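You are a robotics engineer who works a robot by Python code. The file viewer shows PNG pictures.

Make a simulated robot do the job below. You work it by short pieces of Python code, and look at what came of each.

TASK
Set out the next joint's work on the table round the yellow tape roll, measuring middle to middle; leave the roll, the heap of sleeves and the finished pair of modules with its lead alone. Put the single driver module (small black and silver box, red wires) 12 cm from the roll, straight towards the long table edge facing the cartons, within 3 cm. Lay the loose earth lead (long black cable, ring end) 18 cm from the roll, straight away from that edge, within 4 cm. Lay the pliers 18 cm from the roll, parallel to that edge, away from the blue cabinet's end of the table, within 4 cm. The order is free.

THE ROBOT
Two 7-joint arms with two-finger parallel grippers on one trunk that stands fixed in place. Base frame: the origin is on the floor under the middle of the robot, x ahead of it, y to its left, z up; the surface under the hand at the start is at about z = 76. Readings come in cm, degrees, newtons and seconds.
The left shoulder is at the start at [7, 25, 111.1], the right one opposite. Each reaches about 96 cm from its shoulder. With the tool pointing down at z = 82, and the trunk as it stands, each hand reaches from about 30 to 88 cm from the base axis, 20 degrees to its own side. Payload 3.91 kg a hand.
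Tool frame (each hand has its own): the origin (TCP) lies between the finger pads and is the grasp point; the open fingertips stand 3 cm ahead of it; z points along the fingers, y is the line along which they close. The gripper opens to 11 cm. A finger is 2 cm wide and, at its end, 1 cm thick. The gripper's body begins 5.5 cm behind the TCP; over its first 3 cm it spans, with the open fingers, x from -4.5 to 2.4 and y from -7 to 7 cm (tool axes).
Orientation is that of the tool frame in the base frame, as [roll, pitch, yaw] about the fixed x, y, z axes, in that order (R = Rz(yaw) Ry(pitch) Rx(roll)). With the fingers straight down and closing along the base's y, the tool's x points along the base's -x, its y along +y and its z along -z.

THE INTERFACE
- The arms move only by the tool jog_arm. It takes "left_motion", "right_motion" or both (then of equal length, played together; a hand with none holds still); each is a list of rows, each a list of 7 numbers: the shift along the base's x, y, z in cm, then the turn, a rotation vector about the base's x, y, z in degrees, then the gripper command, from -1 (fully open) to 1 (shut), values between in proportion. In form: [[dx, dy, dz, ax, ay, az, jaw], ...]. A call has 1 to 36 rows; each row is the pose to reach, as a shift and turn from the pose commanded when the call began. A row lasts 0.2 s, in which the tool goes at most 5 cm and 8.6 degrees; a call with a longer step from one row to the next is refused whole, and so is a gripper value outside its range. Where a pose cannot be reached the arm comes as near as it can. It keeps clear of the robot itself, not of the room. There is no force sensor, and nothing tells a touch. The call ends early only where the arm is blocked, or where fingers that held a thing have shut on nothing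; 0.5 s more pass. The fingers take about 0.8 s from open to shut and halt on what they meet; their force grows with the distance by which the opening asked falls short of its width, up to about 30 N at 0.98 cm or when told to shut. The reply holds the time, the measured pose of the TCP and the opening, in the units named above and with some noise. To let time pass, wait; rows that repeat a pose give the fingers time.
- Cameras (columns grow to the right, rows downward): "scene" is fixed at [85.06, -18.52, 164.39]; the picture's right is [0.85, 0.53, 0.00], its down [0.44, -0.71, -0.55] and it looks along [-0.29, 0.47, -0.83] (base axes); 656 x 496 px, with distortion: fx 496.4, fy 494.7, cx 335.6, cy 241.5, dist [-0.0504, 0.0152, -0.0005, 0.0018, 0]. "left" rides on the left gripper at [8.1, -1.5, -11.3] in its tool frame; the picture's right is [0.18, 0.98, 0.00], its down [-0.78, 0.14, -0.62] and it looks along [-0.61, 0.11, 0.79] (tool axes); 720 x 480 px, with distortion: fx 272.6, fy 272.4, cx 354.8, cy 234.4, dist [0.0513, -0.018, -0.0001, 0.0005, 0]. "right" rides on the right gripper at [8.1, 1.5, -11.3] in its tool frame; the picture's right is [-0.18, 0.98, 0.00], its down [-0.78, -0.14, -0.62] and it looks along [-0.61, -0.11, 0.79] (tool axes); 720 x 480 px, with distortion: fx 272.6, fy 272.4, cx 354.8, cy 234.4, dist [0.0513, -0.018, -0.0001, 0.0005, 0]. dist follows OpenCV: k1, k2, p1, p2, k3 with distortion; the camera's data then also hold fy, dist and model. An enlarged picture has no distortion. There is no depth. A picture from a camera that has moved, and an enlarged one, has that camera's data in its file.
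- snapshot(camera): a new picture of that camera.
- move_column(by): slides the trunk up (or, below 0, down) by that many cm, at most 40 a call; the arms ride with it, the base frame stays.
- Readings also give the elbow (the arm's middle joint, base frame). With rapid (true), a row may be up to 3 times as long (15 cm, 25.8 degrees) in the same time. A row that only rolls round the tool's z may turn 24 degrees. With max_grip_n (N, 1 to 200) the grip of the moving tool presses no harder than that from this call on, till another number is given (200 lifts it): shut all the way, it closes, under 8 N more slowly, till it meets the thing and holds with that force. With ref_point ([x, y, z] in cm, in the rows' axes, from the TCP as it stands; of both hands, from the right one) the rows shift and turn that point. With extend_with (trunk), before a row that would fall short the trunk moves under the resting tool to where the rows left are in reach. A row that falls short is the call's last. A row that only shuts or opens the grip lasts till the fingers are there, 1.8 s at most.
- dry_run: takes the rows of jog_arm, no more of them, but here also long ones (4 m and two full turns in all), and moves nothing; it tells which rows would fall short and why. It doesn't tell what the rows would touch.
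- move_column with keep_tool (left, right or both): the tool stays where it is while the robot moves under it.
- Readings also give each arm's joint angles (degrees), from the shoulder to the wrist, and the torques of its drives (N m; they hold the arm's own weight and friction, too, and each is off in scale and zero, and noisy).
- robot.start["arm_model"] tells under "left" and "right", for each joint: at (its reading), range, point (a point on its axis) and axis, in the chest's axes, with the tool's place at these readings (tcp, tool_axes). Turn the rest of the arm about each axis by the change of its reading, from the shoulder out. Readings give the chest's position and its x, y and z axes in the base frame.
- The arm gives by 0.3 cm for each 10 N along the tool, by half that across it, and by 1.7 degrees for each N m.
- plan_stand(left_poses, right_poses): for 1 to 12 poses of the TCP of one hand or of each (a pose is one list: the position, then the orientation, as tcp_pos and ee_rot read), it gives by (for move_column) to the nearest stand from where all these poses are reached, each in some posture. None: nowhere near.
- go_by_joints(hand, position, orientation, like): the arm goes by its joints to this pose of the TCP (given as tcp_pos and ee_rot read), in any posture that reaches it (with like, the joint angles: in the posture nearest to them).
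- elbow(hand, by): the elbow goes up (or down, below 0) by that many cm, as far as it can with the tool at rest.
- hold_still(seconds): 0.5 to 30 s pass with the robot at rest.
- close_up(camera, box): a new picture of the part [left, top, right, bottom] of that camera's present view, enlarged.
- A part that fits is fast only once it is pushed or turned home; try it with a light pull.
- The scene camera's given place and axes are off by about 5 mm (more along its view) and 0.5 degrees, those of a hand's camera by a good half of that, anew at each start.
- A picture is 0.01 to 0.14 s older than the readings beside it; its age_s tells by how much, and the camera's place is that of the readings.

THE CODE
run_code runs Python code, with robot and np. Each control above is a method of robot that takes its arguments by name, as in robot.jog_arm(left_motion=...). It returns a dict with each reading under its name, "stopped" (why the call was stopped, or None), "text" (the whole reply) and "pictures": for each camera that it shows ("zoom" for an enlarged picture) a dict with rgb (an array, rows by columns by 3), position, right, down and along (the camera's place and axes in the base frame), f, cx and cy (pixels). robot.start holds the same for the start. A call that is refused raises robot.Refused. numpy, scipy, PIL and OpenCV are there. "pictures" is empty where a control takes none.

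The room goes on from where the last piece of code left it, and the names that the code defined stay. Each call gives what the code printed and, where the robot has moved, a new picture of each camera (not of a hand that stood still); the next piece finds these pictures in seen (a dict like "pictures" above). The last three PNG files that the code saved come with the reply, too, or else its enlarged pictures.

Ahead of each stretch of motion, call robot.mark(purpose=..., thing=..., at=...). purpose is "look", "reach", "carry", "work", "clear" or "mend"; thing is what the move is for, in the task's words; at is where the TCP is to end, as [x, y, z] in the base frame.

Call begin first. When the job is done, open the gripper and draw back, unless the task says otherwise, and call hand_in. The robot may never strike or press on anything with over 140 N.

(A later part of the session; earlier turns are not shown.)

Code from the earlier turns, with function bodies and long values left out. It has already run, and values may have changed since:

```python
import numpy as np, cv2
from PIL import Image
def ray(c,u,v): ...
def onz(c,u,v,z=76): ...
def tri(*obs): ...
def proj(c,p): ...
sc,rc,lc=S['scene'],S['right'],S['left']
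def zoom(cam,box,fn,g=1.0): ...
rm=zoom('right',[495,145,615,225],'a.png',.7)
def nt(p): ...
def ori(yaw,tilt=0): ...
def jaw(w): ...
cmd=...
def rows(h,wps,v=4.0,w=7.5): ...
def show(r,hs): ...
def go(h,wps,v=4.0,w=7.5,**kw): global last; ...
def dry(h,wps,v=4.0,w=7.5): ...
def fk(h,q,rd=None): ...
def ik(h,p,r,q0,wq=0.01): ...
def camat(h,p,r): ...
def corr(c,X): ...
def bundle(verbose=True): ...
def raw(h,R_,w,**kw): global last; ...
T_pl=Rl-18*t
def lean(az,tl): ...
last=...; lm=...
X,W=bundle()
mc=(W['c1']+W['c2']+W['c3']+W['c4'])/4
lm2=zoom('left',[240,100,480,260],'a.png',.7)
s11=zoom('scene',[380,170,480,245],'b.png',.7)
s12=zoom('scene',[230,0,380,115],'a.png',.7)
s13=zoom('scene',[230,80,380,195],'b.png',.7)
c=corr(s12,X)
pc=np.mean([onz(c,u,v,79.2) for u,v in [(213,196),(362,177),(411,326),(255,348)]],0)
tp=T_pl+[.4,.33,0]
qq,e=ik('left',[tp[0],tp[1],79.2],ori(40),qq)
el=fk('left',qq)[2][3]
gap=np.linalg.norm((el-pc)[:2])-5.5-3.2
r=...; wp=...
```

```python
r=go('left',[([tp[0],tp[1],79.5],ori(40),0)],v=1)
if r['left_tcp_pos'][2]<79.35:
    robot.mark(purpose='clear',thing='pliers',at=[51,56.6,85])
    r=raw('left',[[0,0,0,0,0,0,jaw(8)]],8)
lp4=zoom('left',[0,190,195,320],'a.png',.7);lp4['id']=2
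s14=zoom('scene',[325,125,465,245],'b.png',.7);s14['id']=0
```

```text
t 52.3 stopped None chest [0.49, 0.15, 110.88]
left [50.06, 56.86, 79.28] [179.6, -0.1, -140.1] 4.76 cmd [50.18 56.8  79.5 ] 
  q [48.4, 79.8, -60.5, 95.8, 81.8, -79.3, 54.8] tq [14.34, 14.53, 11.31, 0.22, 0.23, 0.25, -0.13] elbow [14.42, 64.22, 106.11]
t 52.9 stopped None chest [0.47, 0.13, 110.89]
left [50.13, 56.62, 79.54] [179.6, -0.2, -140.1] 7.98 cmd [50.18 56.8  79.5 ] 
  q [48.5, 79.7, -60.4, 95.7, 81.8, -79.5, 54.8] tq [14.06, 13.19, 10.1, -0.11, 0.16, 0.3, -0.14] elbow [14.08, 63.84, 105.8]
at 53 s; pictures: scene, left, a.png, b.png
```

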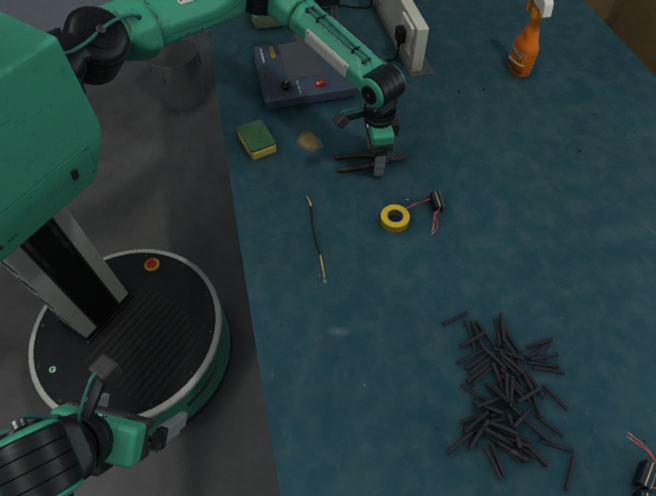

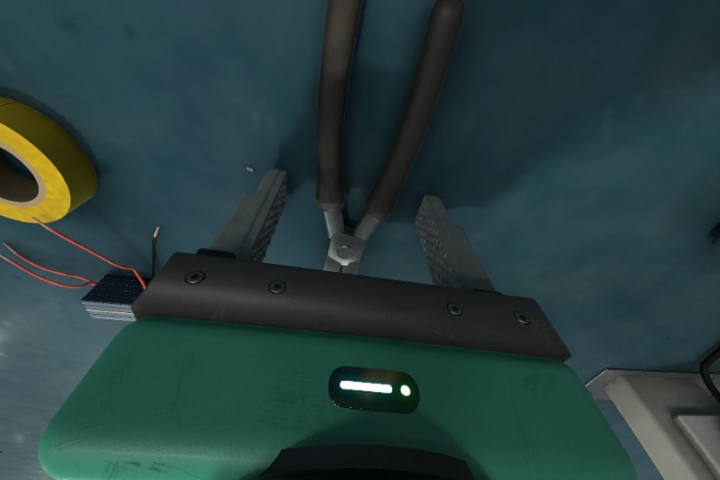

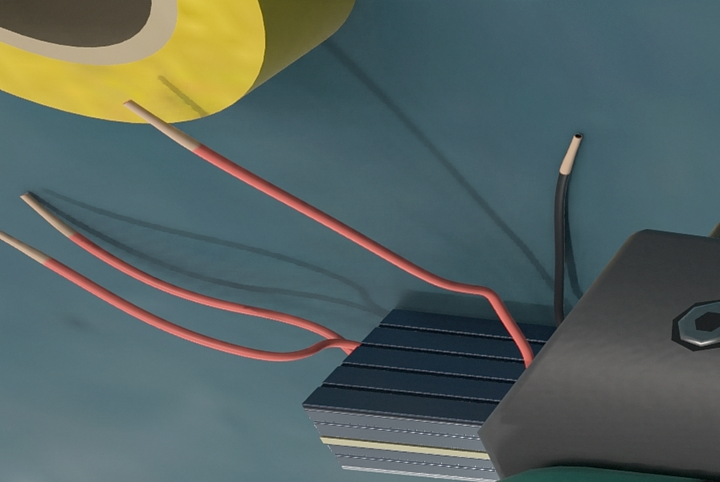

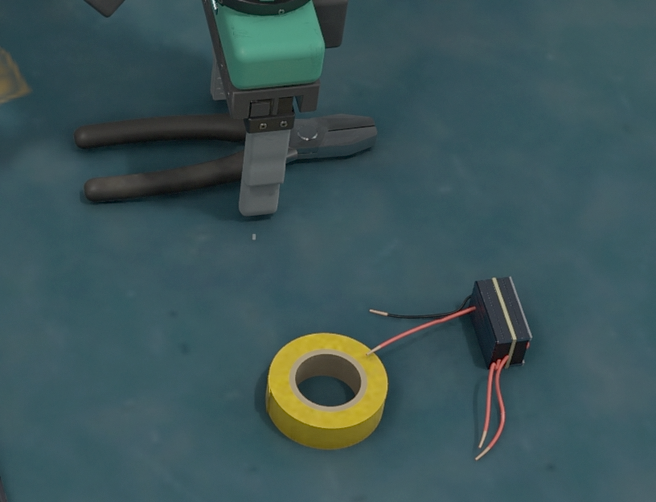

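```python
s11['id']=0;lm2['id']=2
A=corr(lp4,X);B=corr(s11,X)
cs=np.array([onz(B,u,v,78.45) for u,v in [(331,149),(387,143),(420,240),(365,248)]]);m2=cs.mean(0)
d=cs[0]+cs[1]-cs[2]-cs[3];az=np.degrees(np.arctan2(d[1],d[0]));print(m2,az)
def mf(p,c0,az):
    a=np.radians(az);q=p-c0;return np.array([q[0]*np.cos(a)+q[1]*np.sin(a),q[0]*np.sin(a)-q[1]*np.cos(a),p[2]])
for k,a,b in [('redtip',(126,103),(160,266)),('redroot',(529,364),(331,193)),('blk',(578,136),(165,196)),('r2',(24,196),(339,411)),('c3',(303,406),(365,248)),('c4',(342,468),(420,240)),('b3',(393,309),(352,287))]:
    p,e=tri((A,*a),(B,*b));print(k,p,e,mf(p,m2,az))
print('before the first grip')
A=corr(lm,X);B=corr(lm2,X);C=corr(rm,X)
for k,a,b,c_ in [('root',(261,222),(429,277),(446,292)),('bend',(248,167),(429,185),(440,251)),('r2bulge',(156,182),(272,217),(324,303))]:
    p,e=tri((A,*a),(B,*b),(C,*c_));print(k,e,mf(p,mc,102.4))
c=corr(s14,X);a=(onz(c,76,138,76.8)+onz(c,85,190,76.8))/2;b=onz(c,376,126,77.4);print('pliers',nt((a+b)/2-onz(c,328,380,77.85)))
```

```text
[68.42 52.32 78.45] 130.33546598894375
redtip [63.57 45.85 78.35] [0.0, 0.0] [-1.79 -7.88 78.35]
redroot [66.82 52.58 77.11] [0.08, 0.08] [ 1.23 -1.06 77.11]
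blk [61.74 50.39 76.04] [0.0, 0.0] [ 2.85 -6.34 76.04]
r2 [70.78 44.76 76.34] [0.28, 0.28] [-7.29 -3.1  76.34]
c3 [69.08 50.14 78.37] [0.02, 0.02] [-2.09 -0.91 78.37]
c4 [70.52 51.37 78.41] [0.01, 0.01] [-2.08  0.98 78.41]
b3 [68.97 50.16 76.02] [0.05, 0.05] [-2.01 -0.98 76.02]
before the first grip
root [0.06, 0.07, 0.02] [ 1.19 -1.04 77.5 ]
bend [0.06, 0.04, 0.02] [ 0.71 -2.89 77.94]
r2bulge [0.07, 0.12, 0.08] [-1.75 -1.59 77.17]
pliers [ -0.31 -17.91  -0.75]
at 53 s; pictures: none, as the robot has not moved
```

```python
ax=np.array([np.cos(np.radians(az)),np.sin(np.radians(az)),0]);gm=m2-.6*ax;yw=az-180
wp=[([tp[0]+.3,tp[1]-.1,84.5],ori(40),8),([57,55,88],ori(12),6),([gm[0]-.3,gm[1]+.1,84.5],ori(yw),3.4)]
d=robot.dry_run(left_motion=rows('left',wp+[([gm[0],gm[1],79.9],ori(yw),3.4)]))['text'];print(d)
if 'every row' in d:
    robot.mark(purpose='mend',thing='single driver module',at=[round(gm[0],1),round(gm[1],1),79.9])
    r=go('left',wp,v=3.2)
    lm5=zoom('left',[200,60,500,260],'a.png',.7);lm5['id']=2
```

```text
every row is in reach
t 56.5 stopped None chest [0.57, 0.05, 111.05]
left [68.52, 51.76, 84.56] [-179.9, 0.0, 130.4] 3.42 cmd [68.51 51.97 84.5 ] 
  q [68.9, 52.7, -63.8, 65.2, 74.7, -92.7, -40.4] tq [24.32, 6.76, 9.21, 2.03, -0.03, 0.14, -0.02] elbow [31.38, 55.39, 102.72]
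at 57 s; pictures: scene, left, a.png
```

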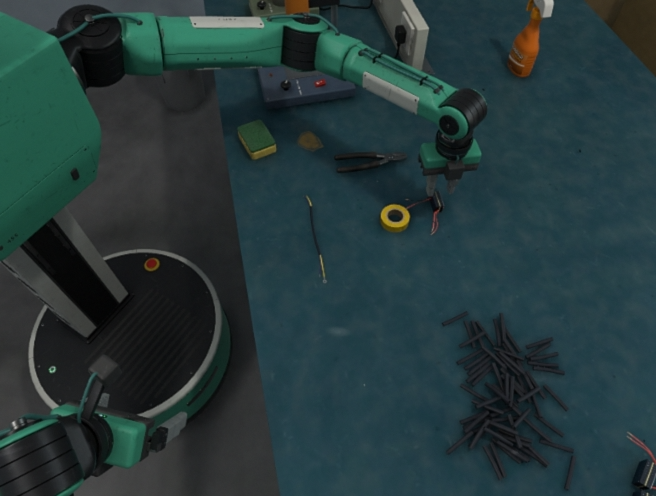

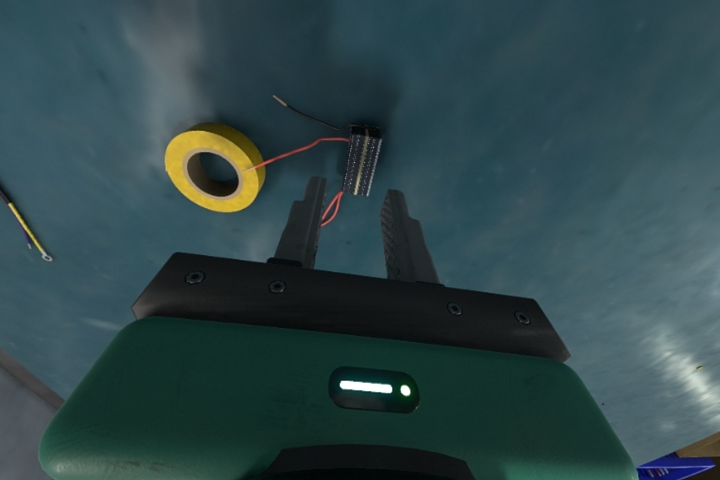

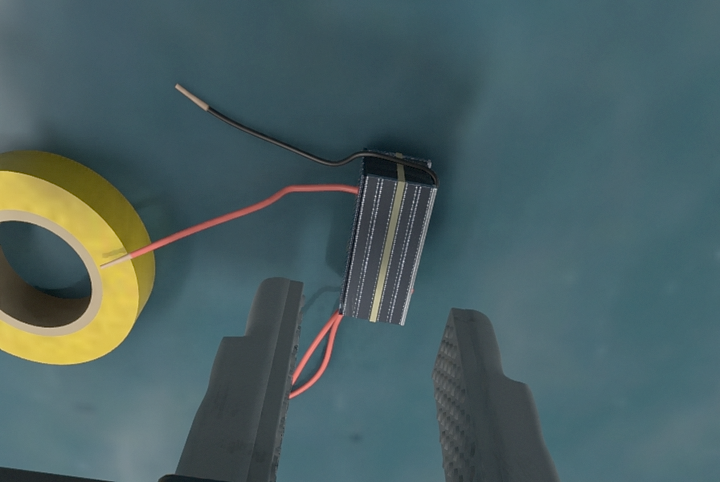

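```python
c=corr(lm5,X);cs=np.array([onz(c,u,v,78.42) for u,v in [(361,174),(437,188),(405,325),(340,315)]]);m3=cs.mean(0);print(m3,mf(m3,m2,az),mf(onz(c,289,189,77.5),m2,az))
if np.linalg.norm(m3-m2)<.4:
    m3=(m3+m2)/2;gm=m3-.6*ax
    r=go('left',[([gm[0],gm[1],79.9],ori(yw),3.4)],v=2)
    if not r['stopped']: r=raw('left',[[0,0,0,0,0,0,1]],0,max_grip_n=10)
lm6=zoom('left',[170,60,500,280],'a.png',.7)
s15=zoom('scene',[380,170,480,245],'b.png',.7)
```

```text
[68.45 52.13 78.42] [-0.17 -0.1  78.42] [ 0.86 -3.01 77.5 ]
t 58.0 stopped None chest [0.56, 0.05, 111.05]
left [68.98, 51.64, 79.88] [-180.0, 0.0, 130.5] 3.42 cmd [68.83 51.77 79.9 ] 
  q [65.5, 50.8, -64.0, 62.0, 73.5, -88.4, -41.5] tq [24.86, 7.94, 8.02, 2.04, 0.05, 0.2, -0.02] elbow [31.66, 54.88, 100.64]
t 59.6 stopped None chest [0.56, 0.05, 111.05]
left [68.9, 51.68, 80.01] [-179.9, -0.1, 130.5] 1.92 cmd [68.83 51.77 79.9 ] 
  q [65.5, 50.7, -63.9, 62.0, 73.4, -88.6, -41.6] tq [25.24, 7.55, 8.98, 1.64, 0.14, 0.1, -0.15] elbow [31.41, 55.17, 100.73]
at 60 s; pictures: scene, left, a.png, b.png
```

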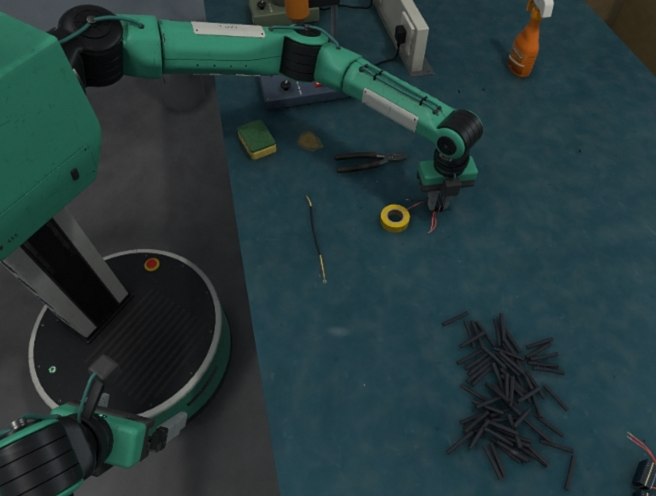

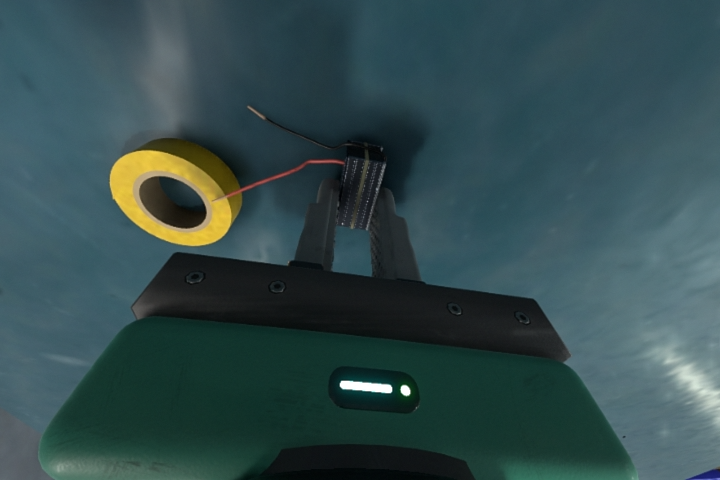

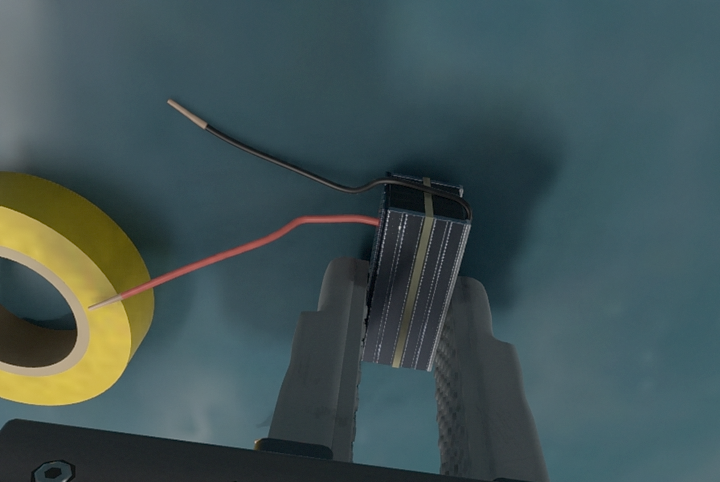

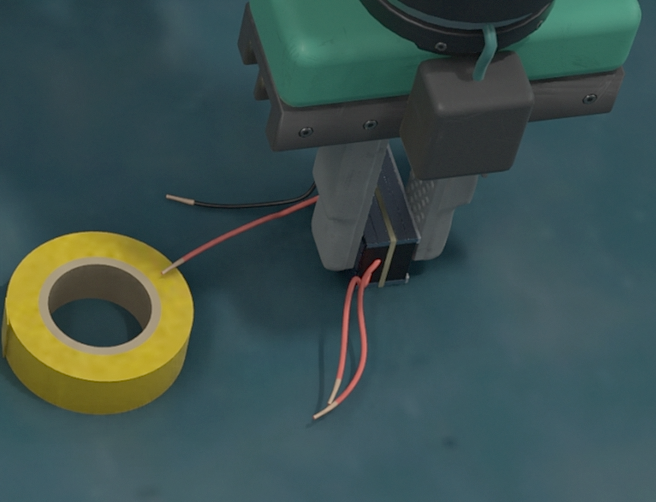

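```python
D=np.array([2.87,1.25,0]);g0=cmd['left'][0].copy();g1=g0+D
robot.mark(purpose='mend',thing='single driver module',at=[round(g1[0],1),round(g1[1],1),79.9])
r=go('left',[(g0+.15*D+[0,0,1.2],ori(yw),0),(g0+.85*D+[0,0,1.2],ori(yw),0),(g1,ori(yw),0)],v=1)
print(last['left_tcp_pos'])
if abs(last['left_tcp_pos'][2]-79.95)<.2:
    robot.mark(purpose='clear',thing='single driver module',at=[62,44,98])
    r=raw('left',[[0,0,0,0,0,0,jaw(w)] for w in (2.3,2.8,3.4)],3.4)
lm7=zoom('left',[170,60,500,280],'a.png',.7)
s16=zoom('scene',[380,170,480,245],'b.png',.7)
```

```text
t 61.4 stopped None chest [0.55, 0.04, 111.06]
left [71.73, 52.93, 79.99] [-179.9, -0.1, 130.5] 1.92 cmd [71.7  53.02 79.9 ] 
  q [68.2, 45.7, -63.8, 51.1, 72.0, -88.2, -47.4] tq [25.94, 6.05, 7.12, 1.14, 0.02, 0.34, -0.16] elbow [34.64, 52.44, 101.06]
[71.73, 52.93, 79.99]
t 62.4 stopped None chest [0.57, 0.05, 111.05]
left [71.86, 52.88, 79.87] [179.9, -0.2, 130.4] 3.36 cmd [71.7  53.02 79.9 ] 
  q [68.0, 45.8, -63.9, 51.3, 71.8, -87.9, -47.2] tq [26.64, 6.48, 8.15, 2.01, 0.09, 0.17, -0.02] elbow [34.64, 52.44, 101.06]
at 62 s; pictures: scene, left, a.png, b.png
```

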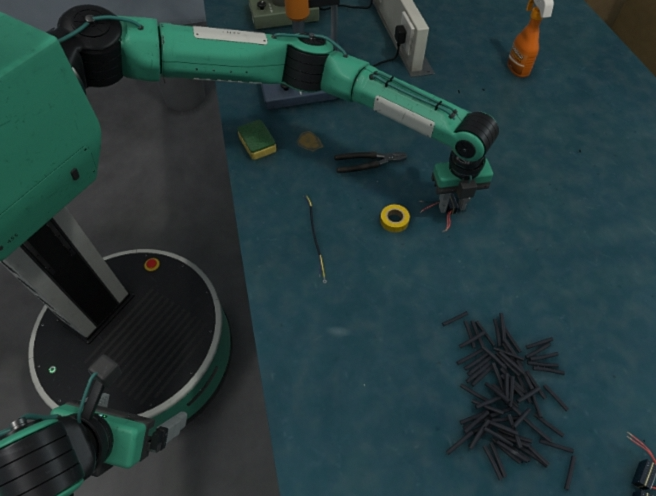

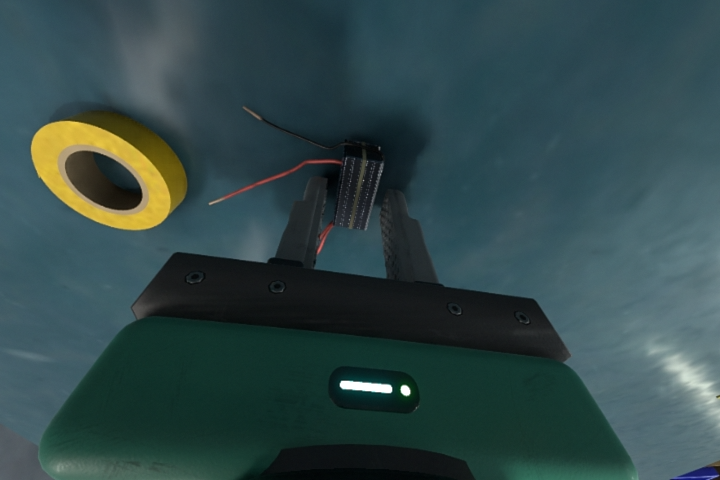

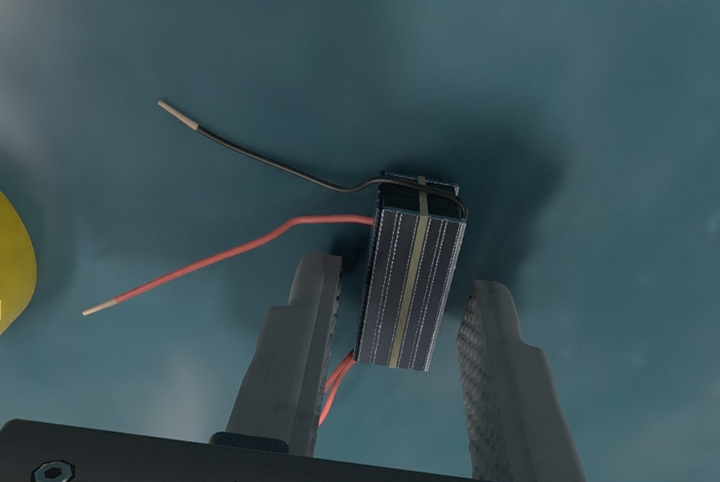

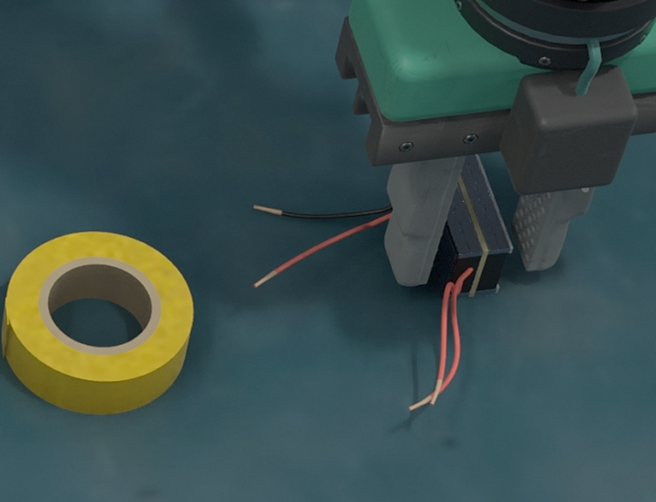

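```python
robot.mark(purpose='clear',thing='single driver module',at=[67,51,99])
wp=[(g1+[0,0,5],ori(yw),3.4),([67,51,99],ori(yw),11)]
d=robot.dry_run(left_motion=rows('left',wp,v=3))['text'];print(d)
if 'every row' in d: r=go('left',wp,v=3)
sf=zoom('scene',[290,140,480,285],'a.png',.7);sf['id']=0
```

```text
every row is in reach
t 64.6 stopped None chest [0.54, 0.05, 111.1]
left [67.01, 50.87, 99.02] [179.7, 0.0, 130.7] 10.98 cmd [67. 51. 99.] 
  q [79.5, 54.2, -60.1, 70.2, 76.1, -107.3, -37.3] tq [24.12, 2.7, 8.34, 1.46, 0.12, 0.11, -0.16] elbow [31.48, 56.52, 107.69]
at 65 s; pictures: scene, left, a.png
```

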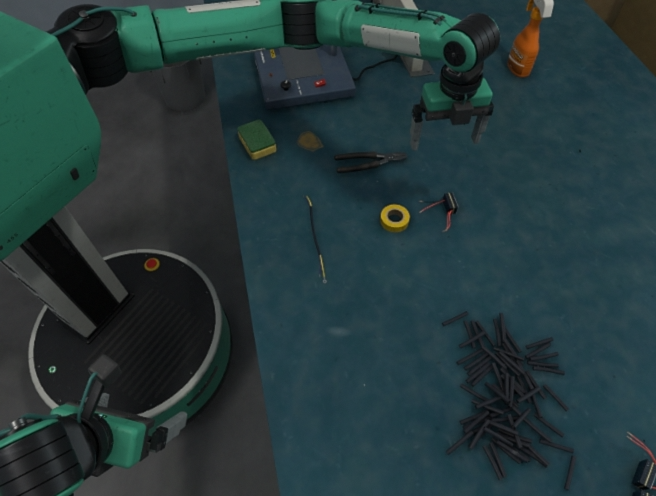

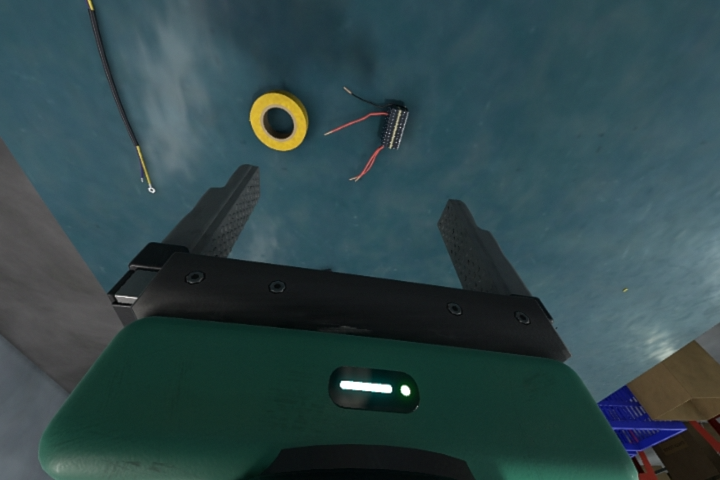

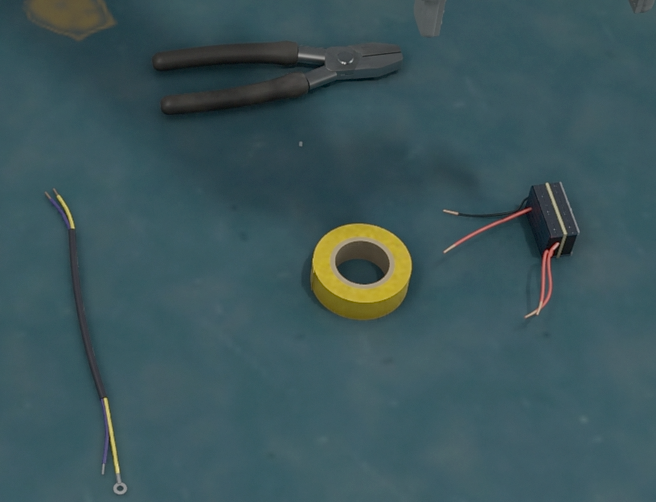

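```python
c=corr(sf,X);ro=onz(c,362,262,77.85)
mo=np.mean([onz(c,u,v,78.42) for u,v in [(532,185),(561,181),(580,233),(551,238)]],0)
le=(onz(c,54,188,76.2)+onz(c,121,495,76.1))/2
pl=((onz(c,153,62,76.8)+onz(c,161,105,76.8))/2+onz(c,403,52,77.4))/2
print('roll',ro)
for k,p,tg in [('module',mo,(12,0)),('lead',le,(-18,0)),('pliers',pl,(0,-18))]:
    o=nt(p-ro)[:2];print(k,o,'dist',round(np.linalg.norm(o),1),'err',round(np.linalg.norm(o-tg),1))
now=robot.snapshot(camera='scene')['pictures']['scene']['rgb']
df=np.clip(np.abs(now.astype(int)-sc['rgb'].astype(int))*4,0,255).astype(np.uint8)
Image.fromarray(np.hstack([now,df])).save('a.png')
```

```text
roll [62.47 43.72 77.85]
module [13.21 -0.79] dist 13.2 err 1.4
lead [-17.97   0.08] dist 18.0 err 0.1
pliers [ -0.28 -17.89] dist 17.9 err 0.3
at 65 s; pictures: a.png
```

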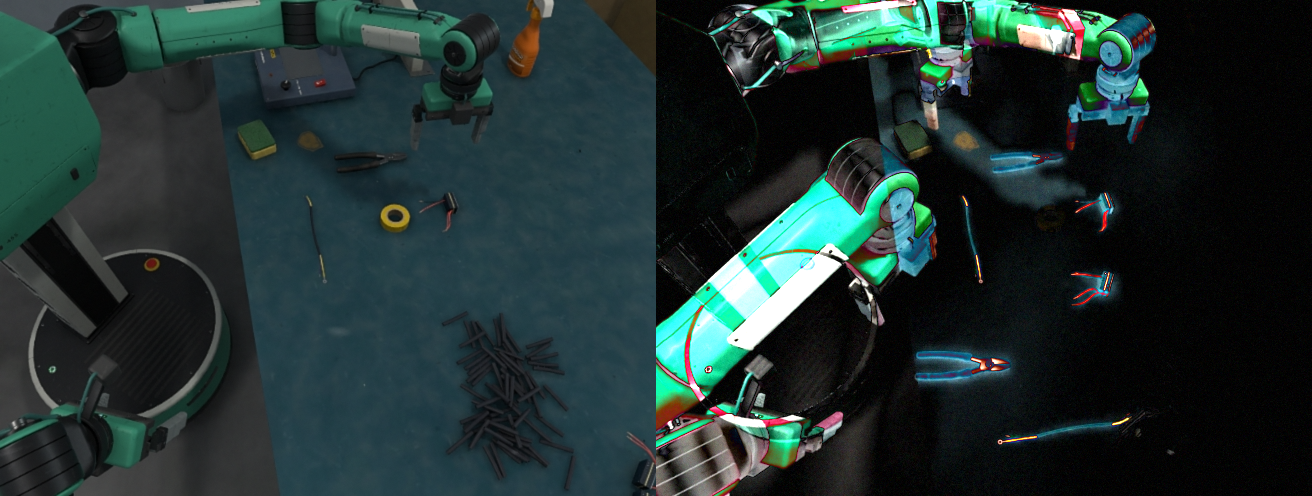

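Request:
hand_in()

```text
Handed in.
```

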